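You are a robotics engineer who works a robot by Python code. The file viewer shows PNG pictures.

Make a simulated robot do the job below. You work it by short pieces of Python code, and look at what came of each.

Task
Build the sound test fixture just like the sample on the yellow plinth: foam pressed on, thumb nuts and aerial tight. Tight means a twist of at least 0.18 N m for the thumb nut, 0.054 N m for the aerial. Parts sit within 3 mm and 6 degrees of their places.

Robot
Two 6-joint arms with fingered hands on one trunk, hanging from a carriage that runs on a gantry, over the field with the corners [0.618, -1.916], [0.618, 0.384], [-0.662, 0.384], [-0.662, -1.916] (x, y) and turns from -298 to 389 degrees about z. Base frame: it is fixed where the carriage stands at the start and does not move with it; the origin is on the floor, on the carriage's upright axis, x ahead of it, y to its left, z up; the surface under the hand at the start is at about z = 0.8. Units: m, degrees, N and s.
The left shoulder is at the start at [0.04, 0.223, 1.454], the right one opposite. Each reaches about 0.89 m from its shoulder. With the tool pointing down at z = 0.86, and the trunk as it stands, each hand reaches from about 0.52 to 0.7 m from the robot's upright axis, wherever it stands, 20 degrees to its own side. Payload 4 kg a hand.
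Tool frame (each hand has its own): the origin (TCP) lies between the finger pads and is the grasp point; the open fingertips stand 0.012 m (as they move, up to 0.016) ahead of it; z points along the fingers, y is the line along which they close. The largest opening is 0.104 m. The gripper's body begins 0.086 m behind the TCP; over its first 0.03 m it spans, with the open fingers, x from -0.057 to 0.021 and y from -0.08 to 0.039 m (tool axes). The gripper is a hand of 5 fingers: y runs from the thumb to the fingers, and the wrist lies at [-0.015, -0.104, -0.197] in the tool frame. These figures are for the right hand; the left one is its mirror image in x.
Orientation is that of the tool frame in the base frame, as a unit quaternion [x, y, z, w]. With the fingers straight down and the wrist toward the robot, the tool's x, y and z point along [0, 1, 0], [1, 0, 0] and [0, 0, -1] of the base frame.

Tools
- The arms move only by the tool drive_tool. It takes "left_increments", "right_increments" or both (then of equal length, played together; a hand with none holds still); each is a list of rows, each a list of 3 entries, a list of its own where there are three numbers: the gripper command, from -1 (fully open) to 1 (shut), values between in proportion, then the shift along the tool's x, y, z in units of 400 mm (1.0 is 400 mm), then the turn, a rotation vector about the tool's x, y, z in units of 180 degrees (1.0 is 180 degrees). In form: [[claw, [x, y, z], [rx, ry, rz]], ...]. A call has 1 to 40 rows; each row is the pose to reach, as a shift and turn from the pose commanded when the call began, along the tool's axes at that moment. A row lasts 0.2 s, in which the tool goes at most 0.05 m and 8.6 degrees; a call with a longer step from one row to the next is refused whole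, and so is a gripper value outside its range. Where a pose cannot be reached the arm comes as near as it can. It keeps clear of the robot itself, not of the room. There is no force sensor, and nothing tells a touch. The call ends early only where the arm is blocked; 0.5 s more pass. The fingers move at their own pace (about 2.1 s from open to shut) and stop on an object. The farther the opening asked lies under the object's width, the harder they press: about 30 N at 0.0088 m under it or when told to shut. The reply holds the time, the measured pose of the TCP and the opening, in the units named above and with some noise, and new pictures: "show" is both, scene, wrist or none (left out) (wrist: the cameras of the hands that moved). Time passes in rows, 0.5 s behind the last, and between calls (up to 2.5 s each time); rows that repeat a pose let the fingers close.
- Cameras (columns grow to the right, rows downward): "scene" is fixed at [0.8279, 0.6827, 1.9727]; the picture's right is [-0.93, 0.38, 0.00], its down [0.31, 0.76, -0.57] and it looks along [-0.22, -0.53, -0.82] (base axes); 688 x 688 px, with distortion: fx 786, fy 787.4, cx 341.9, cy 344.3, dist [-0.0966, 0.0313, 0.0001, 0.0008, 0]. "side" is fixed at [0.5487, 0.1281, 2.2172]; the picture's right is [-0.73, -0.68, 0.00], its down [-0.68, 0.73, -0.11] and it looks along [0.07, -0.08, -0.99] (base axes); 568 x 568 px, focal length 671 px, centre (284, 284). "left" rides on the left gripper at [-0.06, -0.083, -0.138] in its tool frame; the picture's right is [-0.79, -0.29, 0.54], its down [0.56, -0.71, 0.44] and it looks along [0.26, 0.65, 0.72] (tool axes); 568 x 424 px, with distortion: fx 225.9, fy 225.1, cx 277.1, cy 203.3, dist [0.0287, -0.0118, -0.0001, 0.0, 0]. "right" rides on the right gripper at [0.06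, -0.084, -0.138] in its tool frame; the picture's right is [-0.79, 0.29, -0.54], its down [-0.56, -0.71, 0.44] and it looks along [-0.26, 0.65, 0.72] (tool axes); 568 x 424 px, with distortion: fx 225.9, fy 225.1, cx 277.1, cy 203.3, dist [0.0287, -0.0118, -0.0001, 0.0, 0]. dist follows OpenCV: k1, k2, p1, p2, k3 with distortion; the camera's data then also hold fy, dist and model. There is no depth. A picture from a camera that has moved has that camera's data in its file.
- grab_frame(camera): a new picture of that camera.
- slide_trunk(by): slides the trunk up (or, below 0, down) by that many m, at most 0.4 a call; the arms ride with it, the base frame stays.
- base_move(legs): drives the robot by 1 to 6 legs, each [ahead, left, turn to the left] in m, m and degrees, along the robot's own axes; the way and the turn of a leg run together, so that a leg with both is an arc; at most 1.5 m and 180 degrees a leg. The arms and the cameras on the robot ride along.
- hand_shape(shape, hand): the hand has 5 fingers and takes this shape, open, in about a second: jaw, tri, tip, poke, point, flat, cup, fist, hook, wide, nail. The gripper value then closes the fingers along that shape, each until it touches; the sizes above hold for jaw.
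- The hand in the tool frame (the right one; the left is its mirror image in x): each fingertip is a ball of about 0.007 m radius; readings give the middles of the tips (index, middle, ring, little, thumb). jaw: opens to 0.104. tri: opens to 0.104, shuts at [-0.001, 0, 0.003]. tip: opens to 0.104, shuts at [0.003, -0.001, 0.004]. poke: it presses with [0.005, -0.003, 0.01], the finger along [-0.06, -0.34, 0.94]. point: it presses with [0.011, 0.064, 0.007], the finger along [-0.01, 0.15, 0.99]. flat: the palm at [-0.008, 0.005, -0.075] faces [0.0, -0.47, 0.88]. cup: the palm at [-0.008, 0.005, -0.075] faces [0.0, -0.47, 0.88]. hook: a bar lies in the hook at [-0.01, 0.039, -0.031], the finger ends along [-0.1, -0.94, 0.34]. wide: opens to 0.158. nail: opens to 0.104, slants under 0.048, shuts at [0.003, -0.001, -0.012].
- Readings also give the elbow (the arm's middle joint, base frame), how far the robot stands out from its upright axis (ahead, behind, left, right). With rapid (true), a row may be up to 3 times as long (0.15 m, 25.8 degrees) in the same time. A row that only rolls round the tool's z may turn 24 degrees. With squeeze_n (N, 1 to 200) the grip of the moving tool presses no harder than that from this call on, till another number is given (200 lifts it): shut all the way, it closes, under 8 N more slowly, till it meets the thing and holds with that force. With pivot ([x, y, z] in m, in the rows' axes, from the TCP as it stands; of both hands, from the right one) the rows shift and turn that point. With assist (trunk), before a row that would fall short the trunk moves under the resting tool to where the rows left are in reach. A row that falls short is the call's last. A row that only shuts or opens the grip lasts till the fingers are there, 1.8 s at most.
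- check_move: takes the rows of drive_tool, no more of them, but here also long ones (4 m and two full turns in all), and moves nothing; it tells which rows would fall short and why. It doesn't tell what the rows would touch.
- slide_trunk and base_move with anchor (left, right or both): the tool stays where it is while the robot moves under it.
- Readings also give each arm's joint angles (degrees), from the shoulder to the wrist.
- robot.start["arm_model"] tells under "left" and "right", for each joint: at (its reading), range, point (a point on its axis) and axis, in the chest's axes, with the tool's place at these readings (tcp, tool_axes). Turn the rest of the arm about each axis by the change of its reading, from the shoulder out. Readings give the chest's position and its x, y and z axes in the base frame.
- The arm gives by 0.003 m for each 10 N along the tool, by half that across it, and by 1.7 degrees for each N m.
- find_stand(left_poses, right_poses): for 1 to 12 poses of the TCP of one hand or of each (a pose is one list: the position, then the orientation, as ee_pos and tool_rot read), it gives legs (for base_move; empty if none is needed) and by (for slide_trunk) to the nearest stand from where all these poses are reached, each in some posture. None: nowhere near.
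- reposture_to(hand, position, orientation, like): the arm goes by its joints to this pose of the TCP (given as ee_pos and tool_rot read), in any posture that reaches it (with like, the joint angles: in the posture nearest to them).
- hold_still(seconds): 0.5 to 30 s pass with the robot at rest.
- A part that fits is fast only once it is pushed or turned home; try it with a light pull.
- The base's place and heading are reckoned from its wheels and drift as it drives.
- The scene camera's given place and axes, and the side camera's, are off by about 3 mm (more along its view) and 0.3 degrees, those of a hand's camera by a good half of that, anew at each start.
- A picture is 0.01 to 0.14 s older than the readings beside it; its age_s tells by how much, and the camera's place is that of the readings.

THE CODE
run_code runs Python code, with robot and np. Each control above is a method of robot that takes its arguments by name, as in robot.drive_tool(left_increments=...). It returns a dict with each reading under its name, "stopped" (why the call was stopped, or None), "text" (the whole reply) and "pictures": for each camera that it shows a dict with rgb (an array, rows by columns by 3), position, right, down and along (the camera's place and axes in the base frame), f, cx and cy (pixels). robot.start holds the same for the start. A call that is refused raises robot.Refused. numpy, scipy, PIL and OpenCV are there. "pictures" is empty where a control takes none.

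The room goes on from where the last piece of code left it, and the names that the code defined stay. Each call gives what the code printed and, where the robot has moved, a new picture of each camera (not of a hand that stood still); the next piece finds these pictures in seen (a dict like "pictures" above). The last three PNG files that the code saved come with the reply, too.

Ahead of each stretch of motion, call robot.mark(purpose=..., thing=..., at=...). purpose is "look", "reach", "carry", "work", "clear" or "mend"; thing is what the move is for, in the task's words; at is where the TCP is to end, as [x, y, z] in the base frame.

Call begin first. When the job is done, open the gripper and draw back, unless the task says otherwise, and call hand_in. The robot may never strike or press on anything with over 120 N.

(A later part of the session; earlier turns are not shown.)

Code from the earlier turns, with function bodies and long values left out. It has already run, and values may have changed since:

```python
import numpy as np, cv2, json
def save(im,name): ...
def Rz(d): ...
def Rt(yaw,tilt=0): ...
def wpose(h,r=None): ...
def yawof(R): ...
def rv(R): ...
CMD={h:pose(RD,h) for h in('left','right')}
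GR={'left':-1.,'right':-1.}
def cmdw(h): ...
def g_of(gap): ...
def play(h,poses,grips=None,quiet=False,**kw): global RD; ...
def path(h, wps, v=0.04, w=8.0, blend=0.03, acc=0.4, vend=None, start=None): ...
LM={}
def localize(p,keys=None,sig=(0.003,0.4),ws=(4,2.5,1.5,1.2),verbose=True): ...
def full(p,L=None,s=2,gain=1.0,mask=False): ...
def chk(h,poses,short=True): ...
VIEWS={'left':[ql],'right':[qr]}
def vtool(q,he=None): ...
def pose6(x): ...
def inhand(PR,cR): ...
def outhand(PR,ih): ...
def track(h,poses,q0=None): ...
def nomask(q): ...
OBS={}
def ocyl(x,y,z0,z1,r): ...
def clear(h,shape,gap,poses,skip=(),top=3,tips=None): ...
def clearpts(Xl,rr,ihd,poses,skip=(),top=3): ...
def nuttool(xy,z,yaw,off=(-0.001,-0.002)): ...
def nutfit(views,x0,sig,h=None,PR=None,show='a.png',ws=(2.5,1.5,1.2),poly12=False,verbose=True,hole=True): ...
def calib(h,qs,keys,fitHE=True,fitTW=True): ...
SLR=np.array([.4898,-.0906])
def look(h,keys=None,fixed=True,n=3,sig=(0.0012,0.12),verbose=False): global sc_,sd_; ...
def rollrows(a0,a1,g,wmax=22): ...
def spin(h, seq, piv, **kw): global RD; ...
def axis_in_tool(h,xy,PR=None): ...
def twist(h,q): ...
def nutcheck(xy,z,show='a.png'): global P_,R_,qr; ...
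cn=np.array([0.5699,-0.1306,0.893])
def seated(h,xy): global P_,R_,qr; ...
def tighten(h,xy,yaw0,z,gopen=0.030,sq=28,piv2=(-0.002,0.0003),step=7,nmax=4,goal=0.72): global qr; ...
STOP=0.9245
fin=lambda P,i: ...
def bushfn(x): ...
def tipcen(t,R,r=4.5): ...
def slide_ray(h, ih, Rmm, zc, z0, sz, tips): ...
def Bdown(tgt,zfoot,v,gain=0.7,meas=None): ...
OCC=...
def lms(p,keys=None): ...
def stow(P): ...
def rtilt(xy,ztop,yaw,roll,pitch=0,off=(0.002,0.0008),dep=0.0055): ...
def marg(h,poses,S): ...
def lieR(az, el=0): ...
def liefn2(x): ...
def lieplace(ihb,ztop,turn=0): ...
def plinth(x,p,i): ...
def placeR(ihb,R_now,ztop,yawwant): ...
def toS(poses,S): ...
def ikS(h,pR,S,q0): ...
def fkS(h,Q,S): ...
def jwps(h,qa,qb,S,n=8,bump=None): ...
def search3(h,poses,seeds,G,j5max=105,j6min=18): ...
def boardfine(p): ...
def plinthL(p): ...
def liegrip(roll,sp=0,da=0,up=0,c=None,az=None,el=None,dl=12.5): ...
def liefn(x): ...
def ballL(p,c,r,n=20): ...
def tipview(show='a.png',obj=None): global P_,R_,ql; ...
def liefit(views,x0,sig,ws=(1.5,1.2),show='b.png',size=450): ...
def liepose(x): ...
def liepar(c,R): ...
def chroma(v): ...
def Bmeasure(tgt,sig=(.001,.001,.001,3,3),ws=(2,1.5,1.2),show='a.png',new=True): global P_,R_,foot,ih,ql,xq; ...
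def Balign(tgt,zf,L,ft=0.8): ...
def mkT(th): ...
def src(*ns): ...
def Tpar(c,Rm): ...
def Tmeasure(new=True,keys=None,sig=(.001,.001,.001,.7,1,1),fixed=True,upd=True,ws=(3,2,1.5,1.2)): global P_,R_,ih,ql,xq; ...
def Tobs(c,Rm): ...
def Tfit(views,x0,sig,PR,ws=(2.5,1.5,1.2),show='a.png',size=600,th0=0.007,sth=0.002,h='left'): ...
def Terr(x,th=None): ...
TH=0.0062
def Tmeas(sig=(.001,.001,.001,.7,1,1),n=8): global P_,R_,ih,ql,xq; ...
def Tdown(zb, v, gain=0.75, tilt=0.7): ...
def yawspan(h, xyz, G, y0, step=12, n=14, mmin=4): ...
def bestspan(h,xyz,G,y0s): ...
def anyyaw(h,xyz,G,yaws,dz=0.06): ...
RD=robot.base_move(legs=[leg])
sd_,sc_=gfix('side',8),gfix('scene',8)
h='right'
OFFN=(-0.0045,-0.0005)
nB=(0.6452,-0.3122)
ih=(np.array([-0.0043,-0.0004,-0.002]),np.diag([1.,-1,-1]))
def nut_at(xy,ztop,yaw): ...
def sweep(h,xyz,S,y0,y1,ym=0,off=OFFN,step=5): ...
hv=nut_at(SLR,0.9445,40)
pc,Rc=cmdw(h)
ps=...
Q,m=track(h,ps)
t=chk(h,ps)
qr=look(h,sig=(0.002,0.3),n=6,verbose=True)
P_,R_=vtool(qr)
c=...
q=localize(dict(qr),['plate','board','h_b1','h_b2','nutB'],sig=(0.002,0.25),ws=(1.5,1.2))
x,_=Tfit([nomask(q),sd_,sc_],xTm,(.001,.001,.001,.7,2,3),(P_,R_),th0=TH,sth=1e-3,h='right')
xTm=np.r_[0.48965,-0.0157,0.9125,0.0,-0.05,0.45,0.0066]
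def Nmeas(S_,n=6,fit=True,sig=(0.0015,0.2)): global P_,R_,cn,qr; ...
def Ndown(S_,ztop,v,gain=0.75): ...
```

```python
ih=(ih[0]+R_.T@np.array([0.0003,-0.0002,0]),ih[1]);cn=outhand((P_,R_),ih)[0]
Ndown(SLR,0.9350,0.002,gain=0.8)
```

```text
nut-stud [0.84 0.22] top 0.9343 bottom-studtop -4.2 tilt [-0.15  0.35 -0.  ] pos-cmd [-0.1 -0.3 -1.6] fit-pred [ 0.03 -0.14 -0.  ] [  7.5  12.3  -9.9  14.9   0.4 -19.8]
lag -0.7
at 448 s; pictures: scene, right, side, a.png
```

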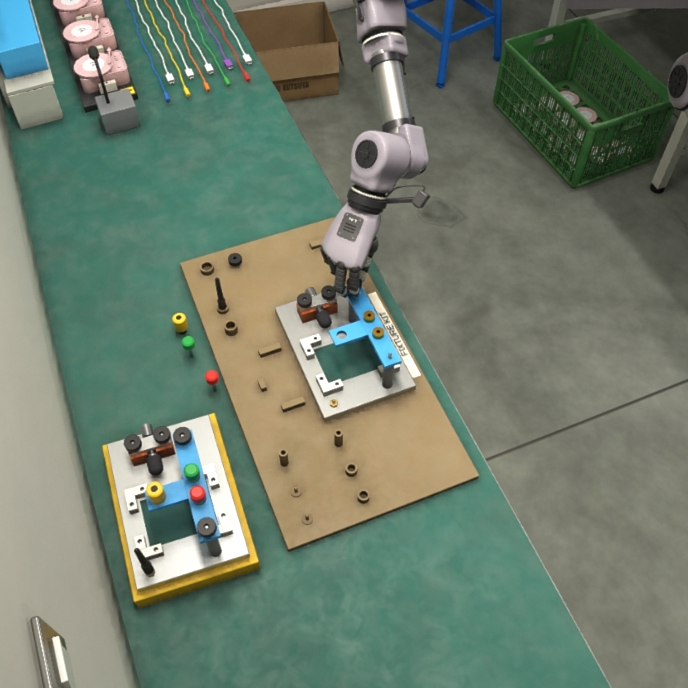

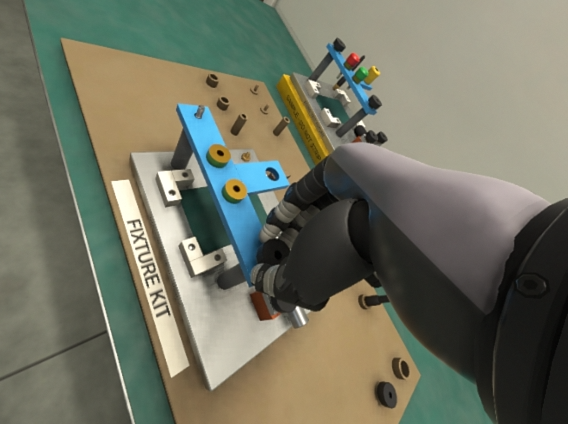

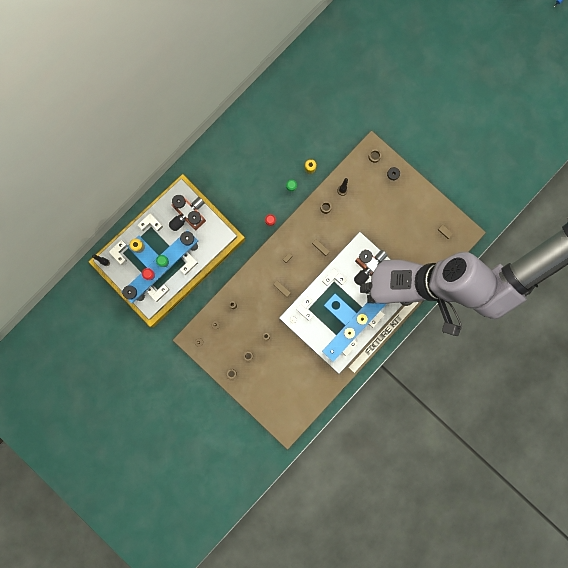

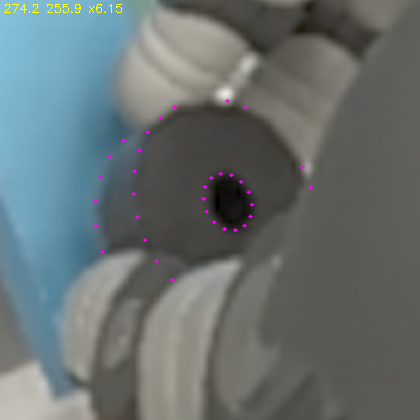

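```python
Ndown(SLR,0.9290,0.002,gain=0.4)
print(cmdw(h)[0],axis_in_tool(h,SLR[:2]),axis_in_tool(h,SLR[:2],(P_,R_)))
```

```text
nut-stud [0.35 0.64] top 0.9296 bottom-studtop -8.9 tilt [-0.09  0.3  -0.  ] pos-cmd [-0.3  0.2 -1. ] fit-pred [1.34 0.06 0.01] [  7.   13.1 -10.   15.6  -1.2 -17.7]
lag 0.6
[ 0.4876 -0.0864  0.9286] [-0.0046 -0.001 ] [-0.0049 -0.001 ]
at 449 s; pictures: scene, right, side, a.png
```

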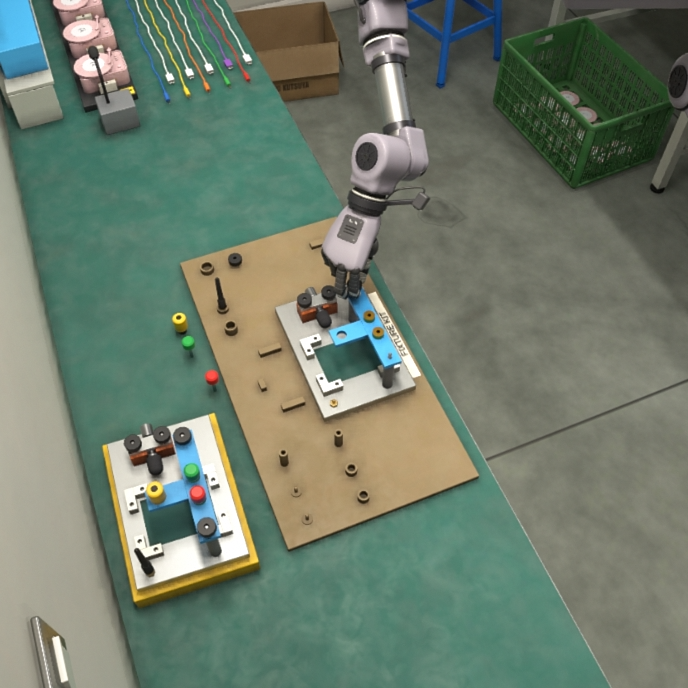

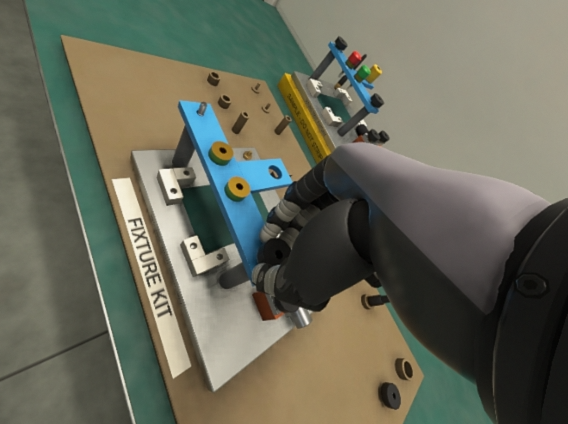

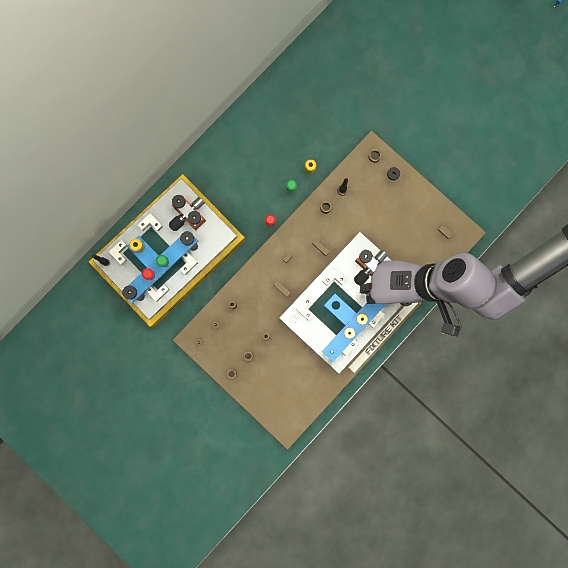

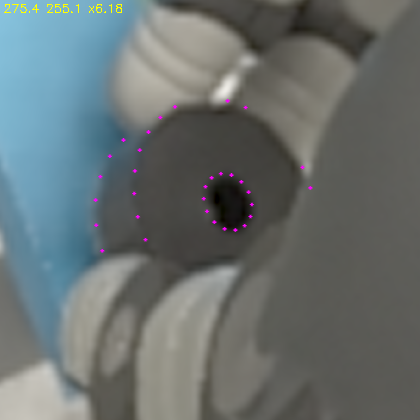

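```python
PIV=(-0.0046,-0.0006)
p,R=cmdw(h)
sw=[nuttool(SLR[:2],p[2],y,PIV) for y in np.arange(-62,206,12)]
print(clear(h,'tri',0.034,sw,skip=('stud',)))
robot.mark(purpose='work',thing='thumb nut',at=[0.4898,-0.0906,0.9262])
spin(h,rollrows(0,102,1.0,16),PIV)
print(seated(h,SLR[:2]),axis_in_tool(h,SLR[:2]),axis_in_tool(h,SLR[:2],(P_,R_)))
zt=nutcheck(SLR[:2],0.9305)
```

```text
[('T1', 5.1, 'idx0'), ('postR', 17.7, 'mid0'), ('bushG', 19.1, 'mid1')]
t=451.5 yaw cmd -62.0 lag vis -0.09 cam -0.38 tcp -0.42 pos-cmd [-0.1  0.3 -0.4] z 0.9282 tips [  6.7  12.7 -10.   15.6  -1.2 -17.7]
False [-0.005  -0.0005] [-0.0051 -0.0002]
t=451.5 yaw cmd -62.0 lag vis -0.10 cam -0.38 tcp -0.42 pos-cmd [-0.1  0.3 -0.4] z 0.9282 tips [  6.7  12.7 -10.   15.6  -1.2 -17.7]
   nut [ 0.4901 -0.0907  0.9307] axis in tool [-0.0051 -0.0002]
at 451 s; pictures: scene, right, side, a.png
```

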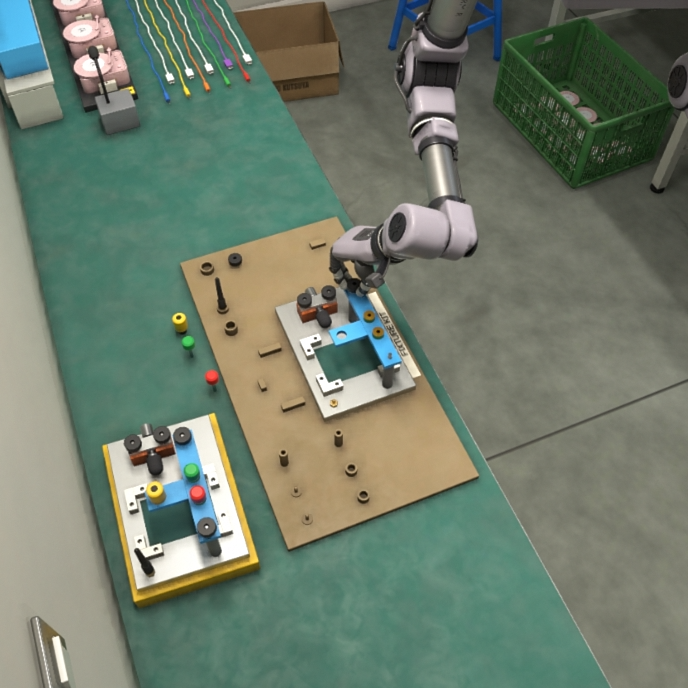

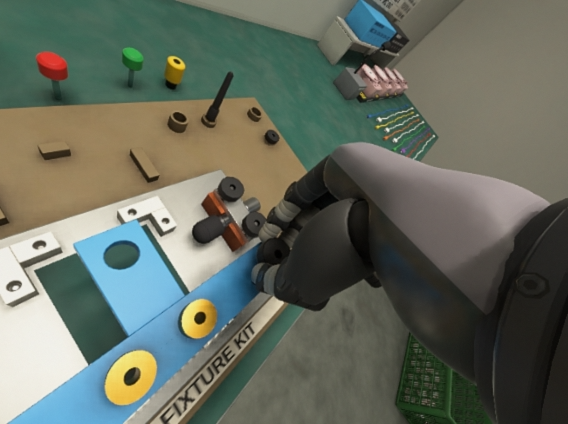

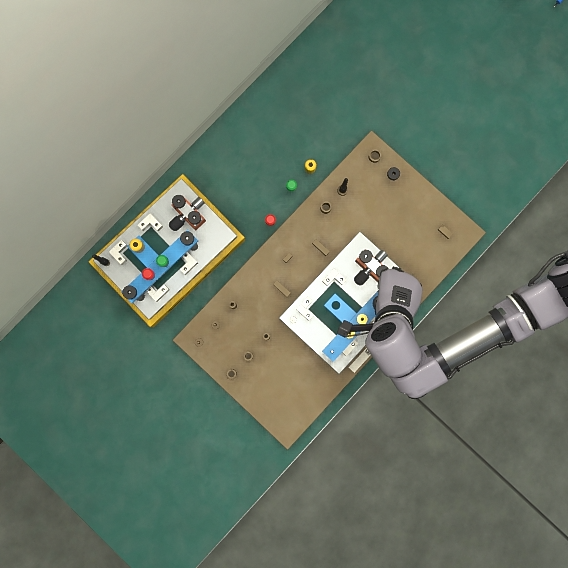

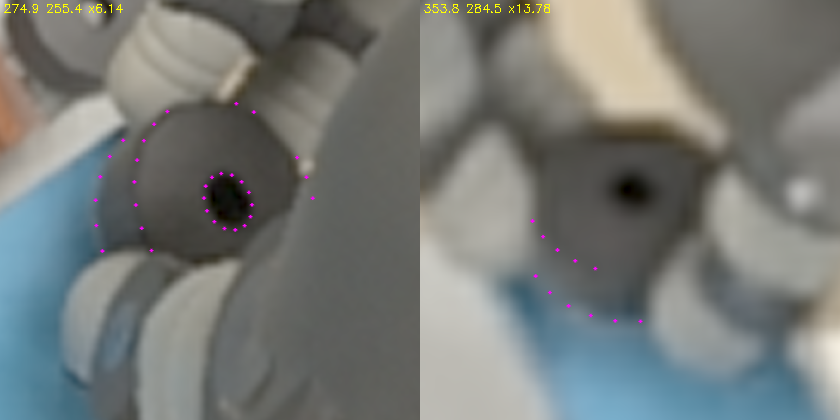

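```python
def cyc(h,ang,piv,gopen=0.032,wb=21,wf=18,dz=0.0,fwd=None,**kw):
    # open, wind back, close, turn clockwise; sinks dz on the way back
    global RD
    go_=g_of(gopen);f=fwd or ang
    back=rollrows(0,-ang,go_,wb);nb=len(back)
    seq=[(go_,0,0)]+[(g,a,dz*(i+1)/nb) for i,(g,a) in enumerate(back)]+[(1.0,-ang,dz)]+[(g,a,dz) for g,a in rollrows(-ang,f-ang,1.0,wf)]
    rows=[[float(g),[0.,0.,float(z/0.4)],[0.,0.,float(a/180)]] for g,a,z in seq]
    assert len(rows)<=40
    RD=robot.drive_tool(**{h+'_increments':rows},pivot=[float(piv[0]),float(piv[1]),0.],**kw)
    p,R=CMD[h];pv=np.array([piv[0],piv[1],0]);R2=R@Rz(seq[-1][1]);CMD[h]=(p+R@(pv+[0,0,dz])-R2@pv,R2);GR[h]=1.0
    if RD['stopped']: print('STOPPED',RD['text']);raise RuntimeError('stopped')
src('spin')
PIV=tuple(axis_in_tool(h,SLR[:2])+[0.0003,0]);print(PIV)
cyc(h,260,PIV)
print(seated(h,SLR[:2]));zt=nutcheck(SLR[:2],0.930)
```

```text
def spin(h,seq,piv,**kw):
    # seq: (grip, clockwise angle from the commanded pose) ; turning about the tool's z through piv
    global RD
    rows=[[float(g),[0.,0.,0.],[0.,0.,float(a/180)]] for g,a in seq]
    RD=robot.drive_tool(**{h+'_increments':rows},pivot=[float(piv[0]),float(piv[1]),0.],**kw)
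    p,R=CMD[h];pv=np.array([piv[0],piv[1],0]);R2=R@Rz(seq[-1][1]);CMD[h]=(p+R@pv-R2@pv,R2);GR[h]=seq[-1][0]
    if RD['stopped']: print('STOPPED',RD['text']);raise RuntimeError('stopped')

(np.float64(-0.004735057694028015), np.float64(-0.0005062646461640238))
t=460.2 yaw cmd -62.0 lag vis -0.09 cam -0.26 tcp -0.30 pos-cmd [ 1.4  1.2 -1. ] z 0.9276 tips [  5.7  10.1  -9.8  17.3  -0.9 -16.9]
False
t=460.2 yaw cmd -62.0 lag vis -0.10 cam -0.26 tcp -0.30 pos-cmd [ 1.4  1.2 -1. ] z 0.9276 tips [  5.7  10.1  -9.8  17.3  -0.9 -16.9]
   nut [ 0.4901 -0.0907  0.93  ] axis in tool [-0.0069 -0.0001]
at 460 s; pictures: scene, side, a.png
```

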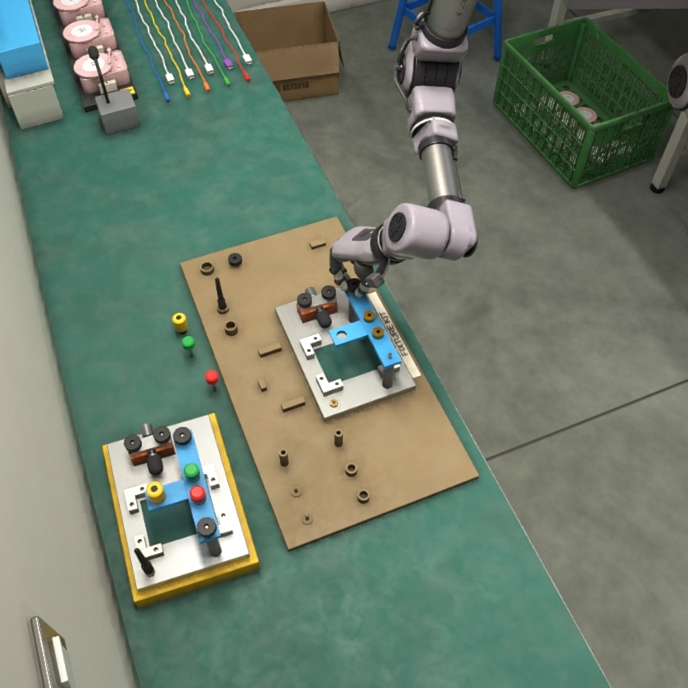

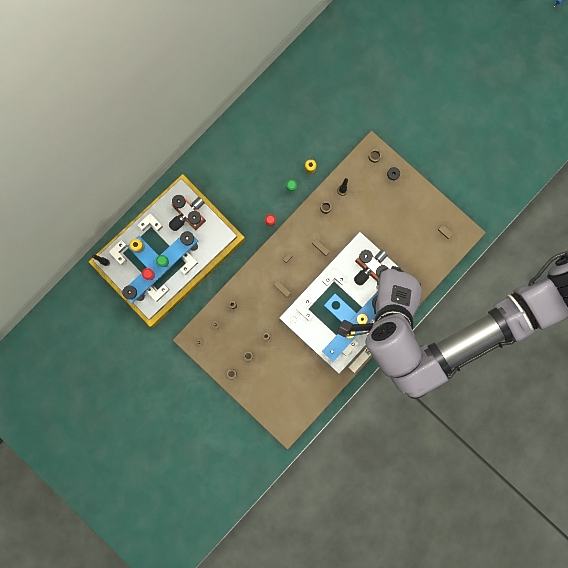

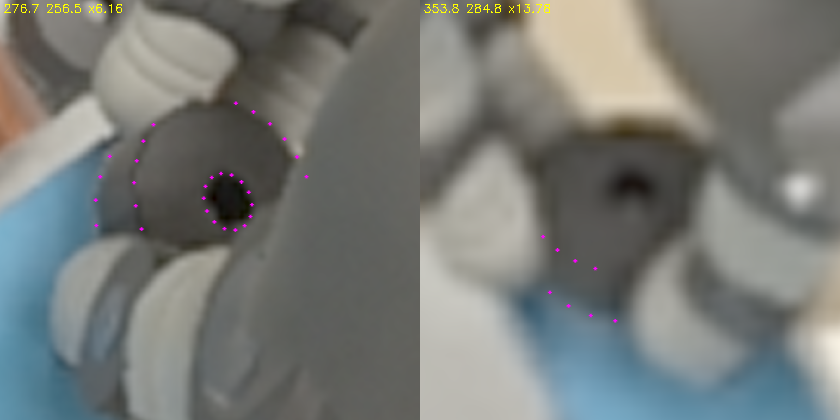

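```python
go_=g_of(0.032);tot=362
spin(h,[(go_,0)]+rollrows(0,-260,go_,21),PIV)
qr=look(h,fixed=False,n=4,sig=(0.002,0.3),verbose=True);P_,R_=vtool(qr);twist(h,qr)
print(axis_in_tool(h,SLR[:2]),axis_in_tool(h,SLR[:2],(P_,R_)),rv(R_@cmdw(h)[1].T),wpose(h)[0]-cmdw(h)[0])
save(full(qr,lms(qr),s=2,gain=1.3),'b.png')
x=nutfit([nomask(qr)],np.r_[SLR[:2],0.930,0,0,0],[.001,.001,.0003,1e-3,.3,.3],h,(P_,R_));print(inhand((P_,R_),pose6(x))[0])
```

```text
loc dpos mm [-0.1  -0.51 -0.77] deg [ 0.192  0.155 -0.148] n 198 med 0.12
t=464.9 yaw cmd -162.0 lag vis -0.31 cam -0.16 tcp -0.09 pos-cmd [ 0.4 -0.5 -1.1] z 0.9274 tips [  7.7  23.4  -9.6  24.8  -1.  -24.5]
[-0.0047 -0.0002] [-0.0052  0.    ] [ 0.2594  0.021  -0.3051] [-0.0013  0.0005 -0.0014]
fit [ 0.4902 -0.0905  0.9299  0.      0.0211 -0.0604] sd [0.0002 0.0001 0.0003 0.001  0.2954 0.2893] ['42/48 0.26']
[-0.0052 -0.0004 -0.0025]
at 465 s; pictures: scene, right, side, b.png, a.png
```

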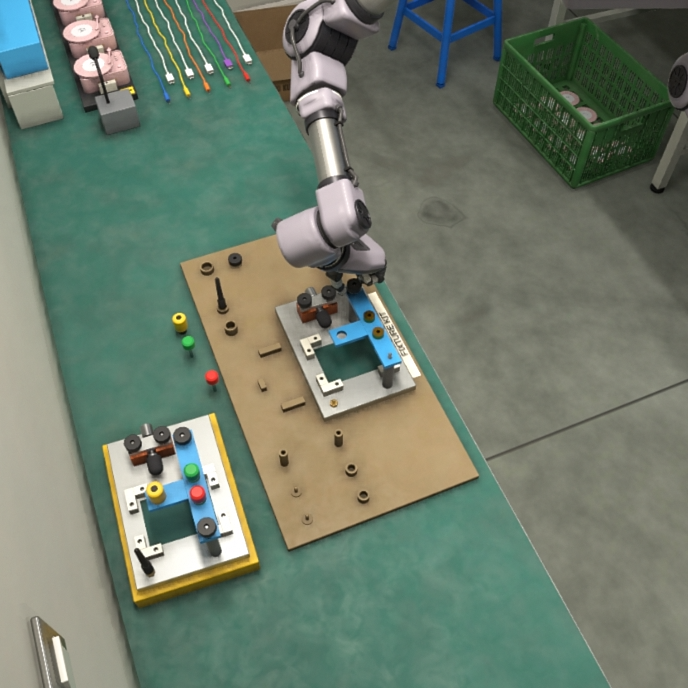

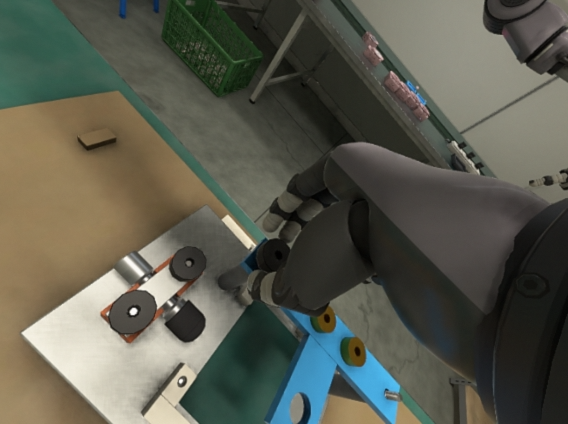

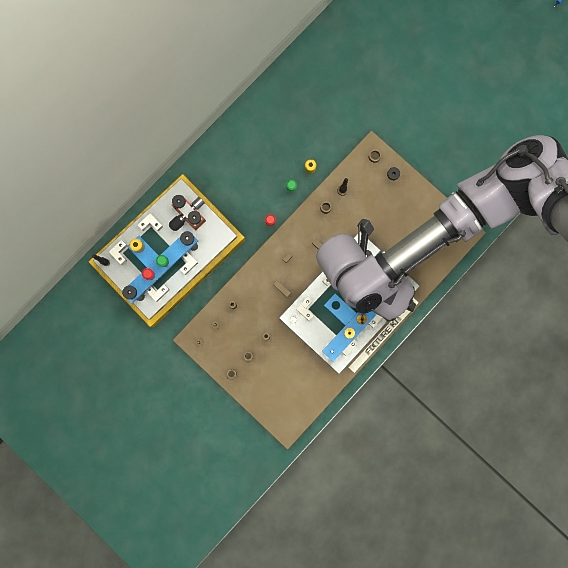

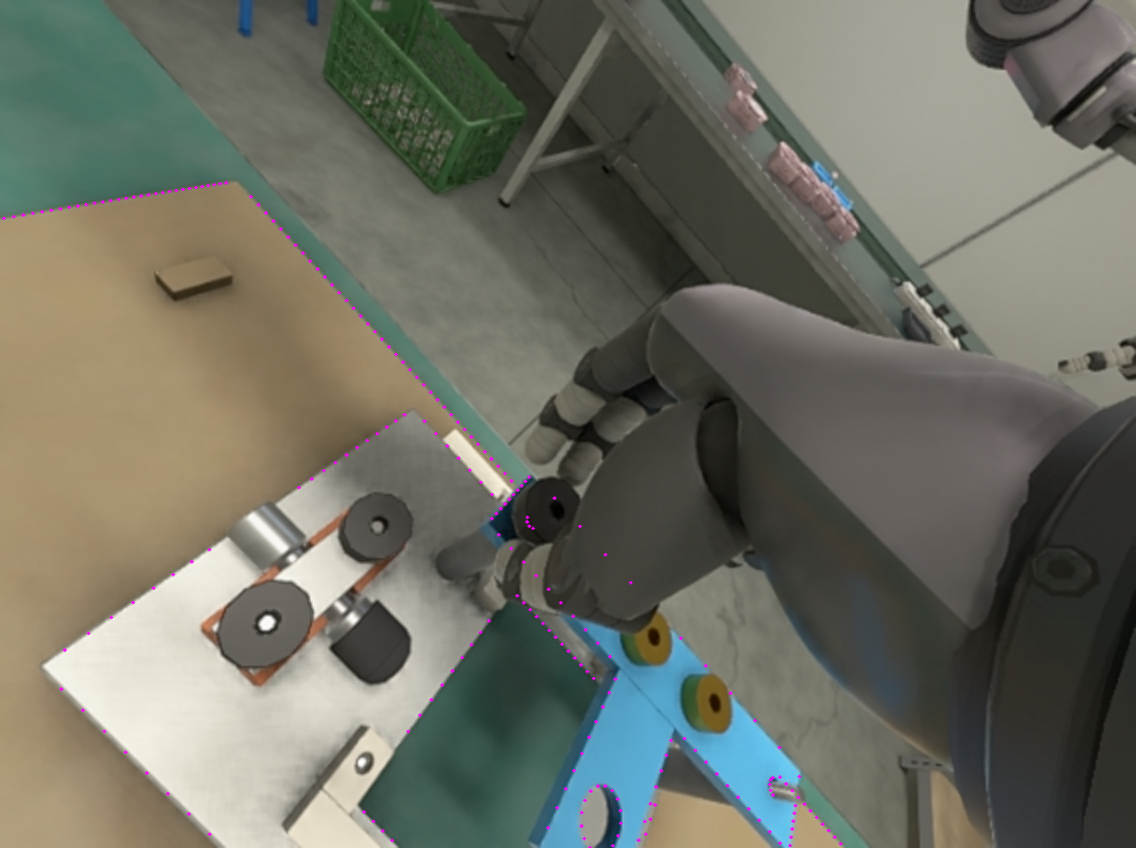

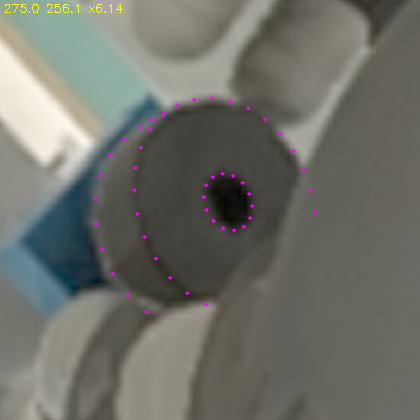

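```python
p,R=cmdw(h);PIV=(-0.0036,-0.0003);pn=np.r_[SLR[:2],p[2]]-R@np.r_[PIV,0]
play(h,[(pn,R)],[go_],quiet=True) if False else None
rows=[[1.0,[float(a) for a in R.T@(pn-p)/0.4],[0.,0.,0.]]]
def stroke(h,pn,ang,piv,wf=18,close=1):
    # shift to pn, shut, turn clockwise about piv
    global RD
    p,R=cmdw(h);d=R.T@(pn-p);sh=[float(a) for a in d/0.4]
    rows=[[float(GR[h]),sh,[0.,0.,0.]]]*(np.linalg.norm(d)>0.0003)+[[1.0,sh,[0.,0.,0.]]]*close+[[1.0,sh,[0.,0.,float(a/180)]] for g,a in rollrows(0,ang,1.0,wf)]
    RD=robot.drive_tool(**{h+'_increments':rows},pivot=[float(piv[0]),float(piv[1]),0.])
    p,R=CMD[h];pv=np.array([piv[0],piv[1],0]);R2=R@Rz(ang);CMD[h]=(p+R@(pv+d)-R2@pv,R2);GR[h]=1.0
    if RD['stopped']: print('STOPPED',RD['text']);raise RuntimeError('stopped')
stroke(h,pn,260,PIV);tot+=260
s_=seated(h,SLR[:2]);print(tot,s_,axis_in_tool(h,SLR[:2]),axis_in_tool(h,SLR[:2],(P_,R_)))
if not s_:
    cyc(h,260,PIV,dz=0.0004);tot+=260;s_=seated(h,SLR[:2]);print(tot,s_)
zt=nutcheck(SLR[:2],0.929)
```

```text
Traceback (most recent call last):
  File "code233", line 13, in <module>
    stroke(h,pn,260,PIV);tot+=260
    ~~~~~~^^^^^^^^^^^^^^
  File "code233", line 9, in stroke
    rows=[[float(GR[h]),sh,[0.,0.,0.]]]*(np.linalg.norm(d)>0.0003)+[[1.0,sh,[0.,0.,0.]]]*close+[[1.0,sh,[0.,0.,float(a/180)]] for g,a in rollrows(0,ang,1.0,wf)]
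         ~~~~~~~~~~~~~~~~~~~~~~~~~~~~~~^^~~~~~~~~~~~~~~~~~~~~~~~~~
TypeError: can't multiply sequence by non-int of type 'numpy.bool'
at 465 s; pictures: none, as the robot has not moved
```

```python
def stroke(h,pn,ang,piv,wf=18,close=1,**kw):
    global RD
    p,R=cmdw(h);d=R.T@(pn-p);sh=[float(a) for a in d/0.4]
    rows=[[float(GR[h]),sh,[0.,0.,0.]]]*int(np.linalg.norm(d)>0.0003)+[[1.0,sh,[0.,0.,0.]]]*close+[[1.0,sh,[0.,0.,float(a/180)]] for g,a in rollrows(0,ang,1.0,wf)]
    RD=robot.drive_tool(**{h+'_increments':rows},pivot=[float(piv[0]),float(piv[1]),0.],**kw)
    p,R=CMD[h];pv=np.array([piv[0],piv[1],0]);R2=R@Rz(ang);CMD[h]=(p+R@(pv+d)-R2@pv,R2);GR[h]=1.0
    if RD['stopped']: print('STOPPED',RD['text']);raise RuntimeError('stopped')
stroke(h,pn,260,PIV);tot+=260
s_=seated(h,SLR[:2]);print(tot,s_,axis_in_tool(h,SLR[:2]),axis_in_tool(h,SLR[:2],(P_,R_)))
if not s_:
    cyc(h,260,PIV,dz=0.0004);tot+=260;s_=seated(h,SLR[:2]);print(tot,s_)
zt=nutcheck(SLR[:2],0.929)
```

```text
t=469.4 yaw cmd -62.0 lag vis -0.24 cam -0.38 tcp -0.53 pos-cmd [ 1.1  0.4 -1.4] z 0.9272 tips [  6.9  13.2 -10.   15.7   0.7 -17.8]
622 False [-0.0036 -0.0003] [-0.0048 -0.0004]
t=478.2 yaw cmd -62.0 lag vis -0.25 cam -0.44 tcp -0.30 pos-cmd [ 1.3  0.7 -2. ] z 0.9262 tips [  6.9  13.2 -10.1  17.7  -0.2 -17.2]
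882 False
t=478.2 yaw cmd -62.0 lag vis -0.25 cam -0.44 tcp -0.30 pos-cmd [ 1.2  0.7 -1.9] z 0.9262 tips [  6.9  13.2 -10.1  17.7  -0.2 -17.2]
   nut [ 0.4902 -0.0906  0.9286] axis in tool [-0.005  -0.0002]
at 478 s; pictures: scene, right, side, a.png
```

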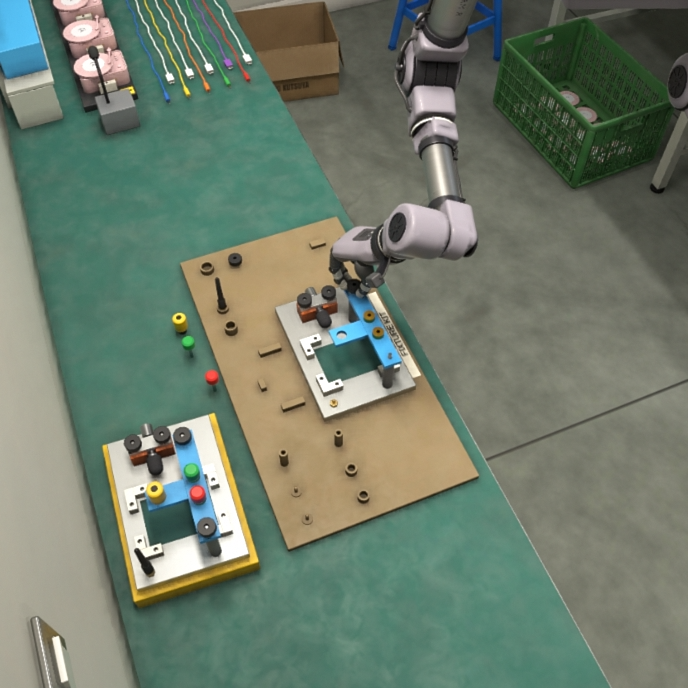

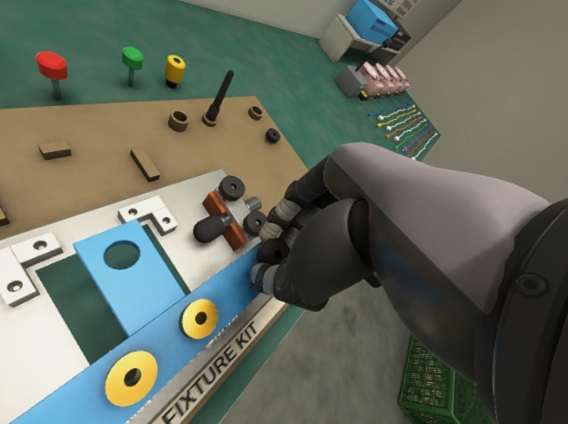

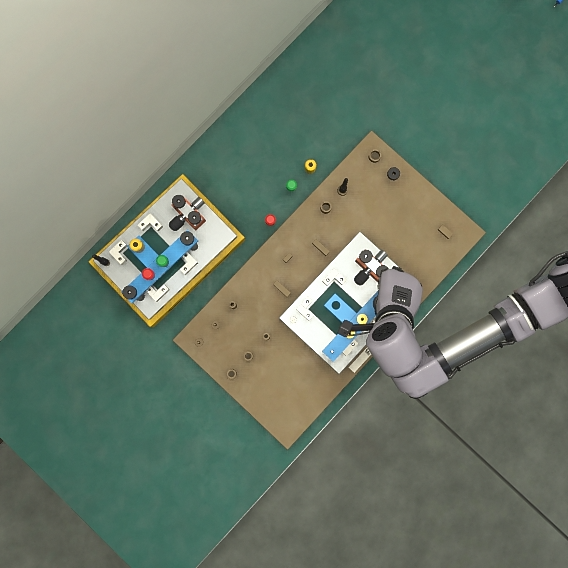

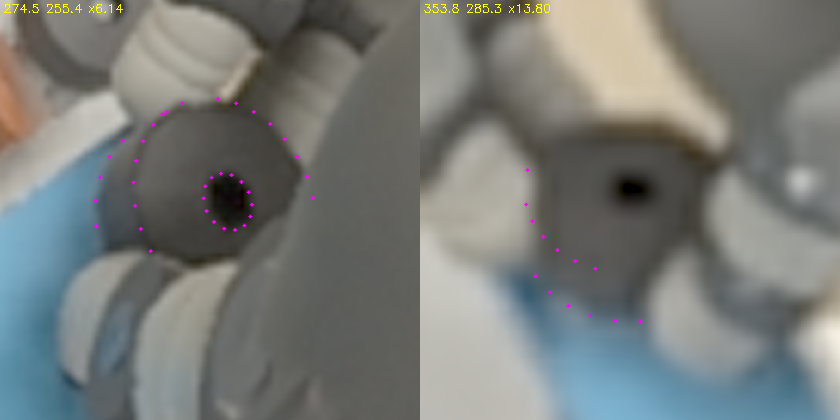

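```python
for k in range(2):
    cyc(h,260,PIV,dz=0.0);tot+=260;s_=seated(h,SLR[:2]);print(tot,s_)
    if s_:break
zt=nutcheck(SLR[:2],0.9275)
```

```text
t=486.9 yaw cmd -62.0 lag vis -0.37 cam -0.51 tcp -0.53 pos-cmd [ 1.8  1.  -1. ] z 0.9271 tips [  6.8  12.9  -9.4  15.9  -0.8 -17.3]
1142 False
t=495.9 yaw cmd -62.0 lag vis -0.11 cam -0.16 tcp -0.30 pos-cmd [ 0.6  0.7 -1.6] z 0.9266 tips [  6.6  13.2  -9.4  15.9   0.4 -17.4]
1402 False
t=495.9 yaw cmd -62.0 lag vis -0.11 cam -0.16 tcp -0.30 pos-cmd [ 0.6  0.7 -1.5] z 0.9266 tips [  6.6  13.2  -9.4  15.9   0.4 -17.4]
   nut [ 0.4901 -0.0907  0.9272] axis in tool [-0.0045  0.0001]
at 496 s; pictures: scene, side, a.png
```

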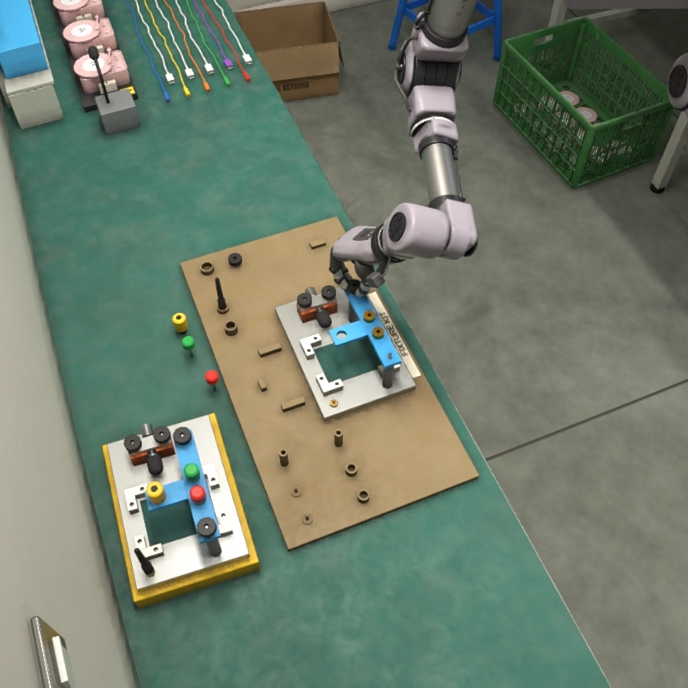

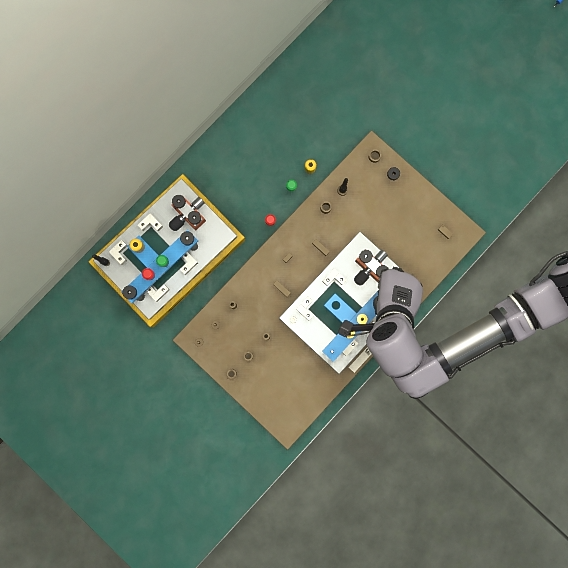

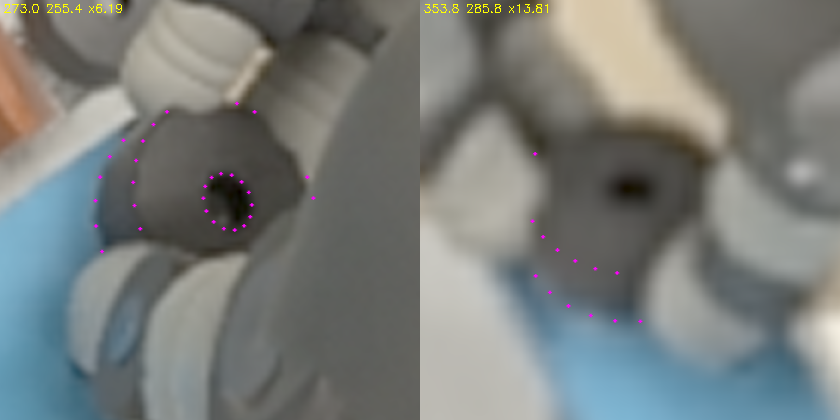

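```python
cyc(h,260,PIV,dz=0.0007,fwd=185);tot+=185;s_=seated(h,SLR[:2]);print(tot,s_,axis_in_tool(h,SLR[:2],(P_,R_)))
while not s_ and yawof(cmdw(h)[1])>-30:
    spin(h,rollrows(0,37.5,1.0,16),PIV);tot+=37.5;s_=seated(h,SLR[:2]);print(tot,s_,axis_in_tool(h,SLR[:2],(P_,R_)))
zt=nutcheck(SLR[:2],0.9267)
```

```text
t=503.8 yaw cmd 13.0 lag vis 0.12 cam -0.04 tcp -0.16 pos-cmd [-1.4  1.8 -1.7] z 0.9258 tips [  7.7  12.9  -9.7  16.3  -1.4 -16.7]
1587 False [-0.0056  0.0006]
t=505.0 yaw cmd -24.5 lag vis 0.10 cam 0.01 tcp -0.22 pos-cmd [-0.3  3.2 -1.7] z 0.9257 tips [  6.4  12.4  -9.8  18.5  -1.2 -16.9]
1624.5 False [-0.0064  0.0012]
t=506.4 yaw cmd -62.0 lag vis 0.19 cam 0.20 tcp 0.06 pos-cmd [ 3.4  4.1 -2. ] z 0.9254 tips [  6.    9.5  -9.8  18.5   0.8 -15.2]
1662.0 True [-0.0085  0.0017]
t=506.4 yaw cmd -62.0 lag vis 0.23 cam 0.20 tcp 0.06 pos-cmd [ 3.2  4.1 -1.3] z 0.9262 tips [  6.    9.5  -9.8  18.5   0.8 -15.2]
   nut [ 0.4898 -0.0906  0.9258] axis in tool [-0.0083  0.0017]
at 506 s; pictures: scene, right, side, a.png
```

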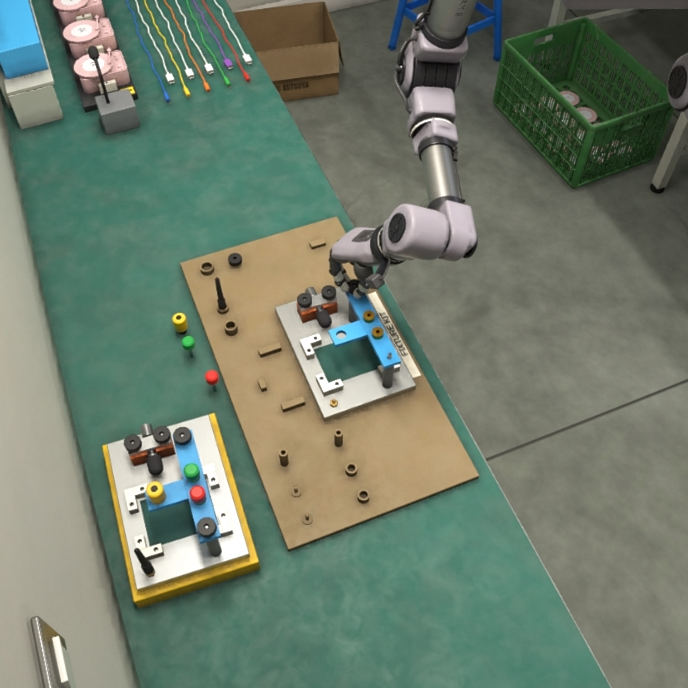

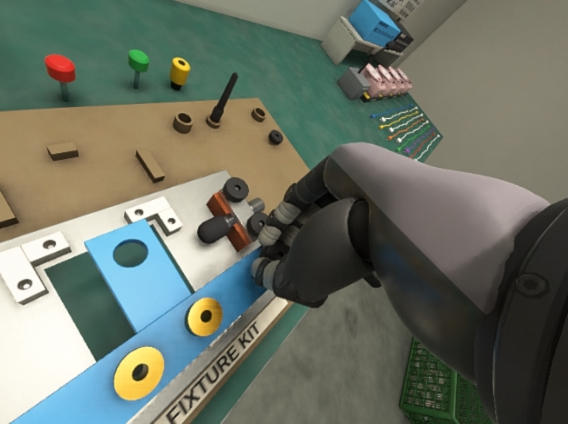

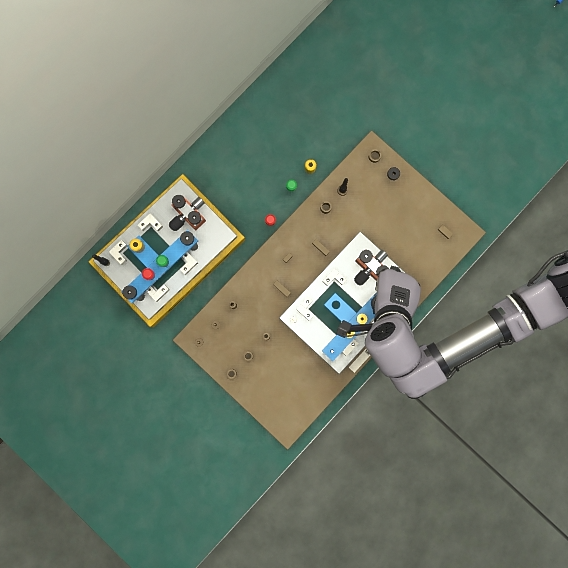

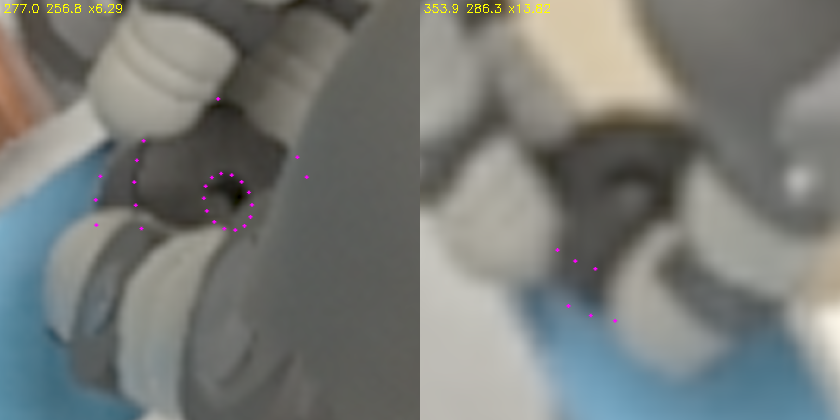

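```python
tighten(h,SLR[:2],-15,0.9268)
```

```text
t=509.7 yaw cmd -15.0 lag vis -0.20 cam -0.03 tcp -0.02 pos-cmd [-1.1  0.8 -2.9] z 0.9239 tips [  6.7  14.8  -9.9  15.5   0.9 -16. ]
t=510.5 yaw cmd -22.0 lag vis 0.12 cam -0.01 tcp 0.01 pos-cmd [-0.6  1.7 -2.6] z 0.9242 tips [  7.   13.4  -9.2  16.1  -2.3 -16.7]
t=511.4 yaw cmd -29.0 lag vis 0.41 cam 0.10 tcp 0.11 pos-cmd [-0.1  2.4 -2.6] z 0.9242 tips [  6.7  13.   -9.2  16.1  -3.2 -16.3]
t=512.0 yaw cmd -36.0 lag vis 1.09 cam 0.48 tcp 0.44 pos-cmd [ 0.6  2.7 -2.6] z 0.9242 tips [  7.5  12.1 -10.3  17.6  -3.2 -16.3]
t=513.5 yaw cmd -36.0 lag vis 0.13 cam 0.07 tcp 0.03 pos-cmd [ 0.1  0.2 -1.7] z 0.9251 tips [  7.8  21.8 -10.1  22.1  -0.1 -23.6]
give 0.90 deg, spring-back 0.69 deg
at 514 s; pictures: scene, right, side, a.png
```

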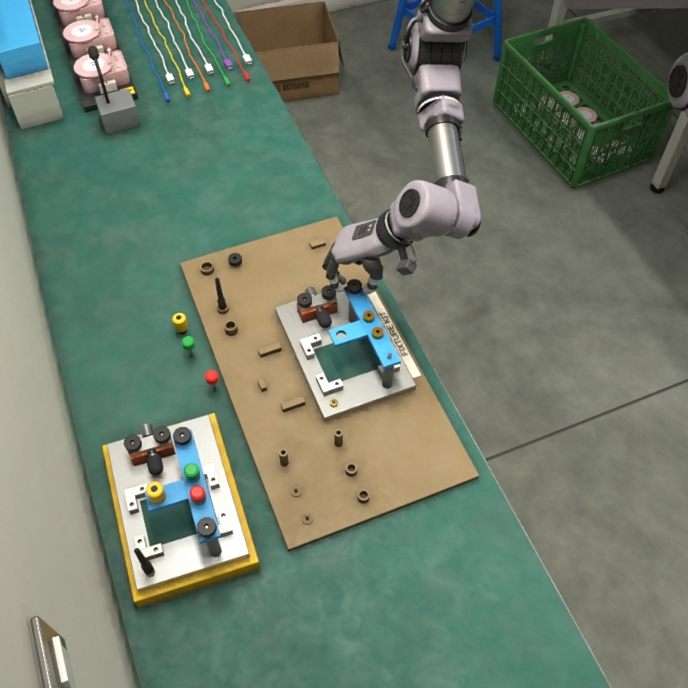

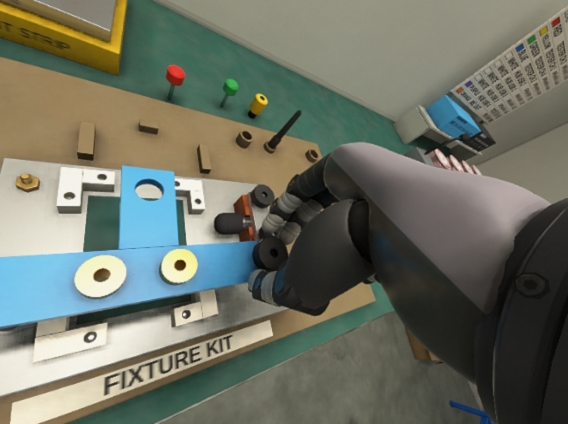

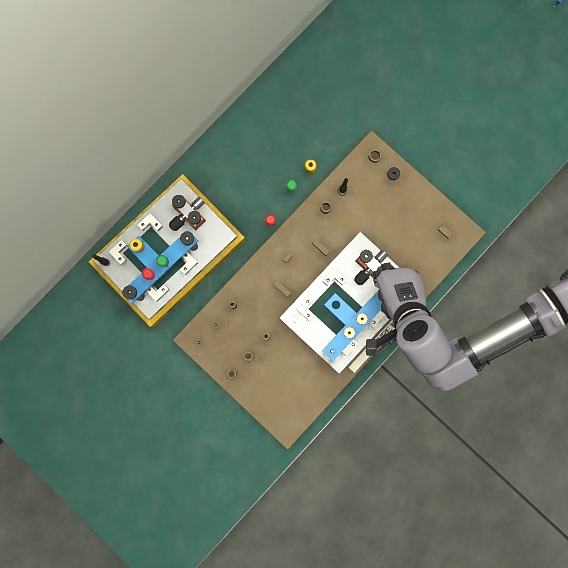

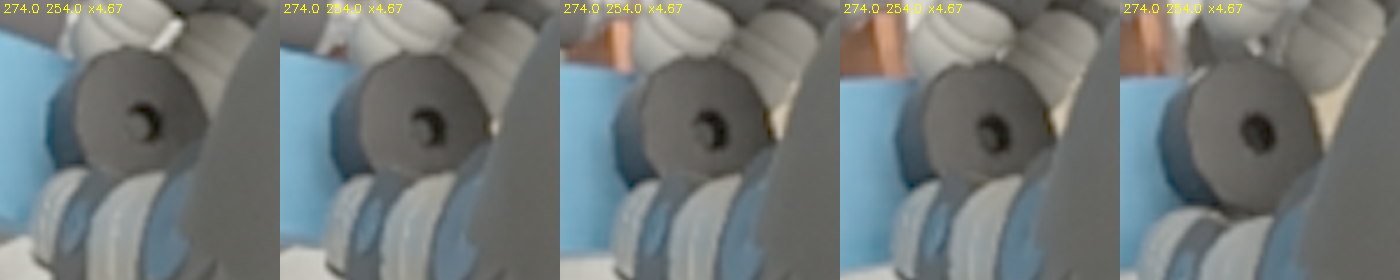

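```python
OBS['nut3']=ocyl(SLR[0],SLR[1],0.9125,0.9265,0.0135);OCC.append('nut3')
(he,tw),rs=calib('right',[VIEWS['right'][i] for i in(79,81,84,87,-1,-8,-10)],None,fitHE=False);print(rs.round(2))
pw,Rw=cmdw(h);TW=tw;print((cmdw(h)[0]-pw)*1000)
hv=nuttool(nB,0.847,-40,OFFN);pc,Rc=cmdw(h)
robot.mark(purpose='reach',thing='thumb nut',at=[float(a) for a in nuttool(nB,0.8248,-40,OFFN)[0]])
ps=path(h,[(pc+[0,0,0.026],Rc),(np.array([0.56,-0.19,0.955]),Rt(-38)),(hv[0]+[-0.012,0.015,0.04],hv[1]),hv],v=0.03,w=7,blend=0.02,acc=0.3)
print(len(ps),clear(h,'tri',0.036,ps[1:],top=4));Q,m=track(h,ps);print(m.round(0),Q[-1].round(0));t=chk(h,ps);print(t[:60])
assert t.startswith('every') and clear(h,'tri',0.036,ps[2:],top=1)[0][1]>8 and m.min()>5
play(h,ps,[GR[h]]*3+[g_of(0.036)]*(len(ps)-3))
qr=look(h,sig=(0.0015,0.2),n=6,verbose=True);P_,R_=vtool(qr)
print(((P_-cmdw(h)[0])*1000).round(2),rv(R_@cmdw(h)[1].T).round(2),np.array(RD['right_fingertips'])[[0,1,4]])
save(full(qr,lms(qr),s=2,gain=1.3),'b.png')
x=nutfit([nomask(qr)],np.r_[nB,0.8262,0,0,0],[.001,.001,.0002,1e-3,.1,.1],h,(P_,R_))
```

```text
dHE mm [ 0.  0. -0.] deg [-0. -0. -0.] dTW [-0.53 -0.47 -0.84] 0.053 sd [0.   0.   0.   0.   0.   0.   0.28 0.32 0.29 0.66] rms 1.05 1.25
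[[ 0.32  1.37 -0.39 -0.06  0.19 -0.07]
 [ 0.31  0.2   0.04 -0.06  0.02 -0.1 ]
 [ 1.3  -1.38  0.1  -0.06 -0.03 -0.06]
 [ 0.07 -0.14  1.   -0.01 -0.02  0.25]
 [-0.3   1.9  -0.66 -0.03  0.07  0.01]
 [-0.33  0.05  0.05  0.02  0.01  0.04]
 [ 0.01 -0.39  0.29  0.21  0.15  0.  ]]
[-0.4625 -0.5082 -0.8431]
14 [('nutB', 12.8, 'mid0'), ('nut3', 12.8, 'th0'), ('studLR', 17.7, 'th0'), ('mic', 19.1, 'idx0')]
[16. 18. 22. 23. 24. 20. 17. 16. 15. 15. 16. 19. 22. 23.] [-43.  34.   0.  76.  -4. -53. 133.]
every row is in reach
right fingertips at the last pose, as 
right t=516.8 pos [ 0.6483 -0.3098  0.8478] yaw -39.96 z-axis [ 0.  0. -1.] | meas-cmd mm [-0.15 -0.68  0.85] deg [0.   0.   0.04] gap 0.0348 stopped None
loc dpos mm [0.23 0.67 0.84] deg [-0.065  0.18  -0.058] n 85 med 0.09
[-0.5   1.01  0.58] [-0.23  0.32 -0.05] [[ 0.008   0.0253  0.0042]
 [-0.0099  0.025   0.0036]
 [ 0.0004 -0.026   0.0034]]
fit [ 0.6451 -0.3124  0.8262  0.      0.0041 -0.0013] sd [0.0001 0.0001 0.0002 0.001  0.0996 0.0998] ['47/48 0.16']
at 517 s; pictures: scene, right, side, b.png, a.png
```

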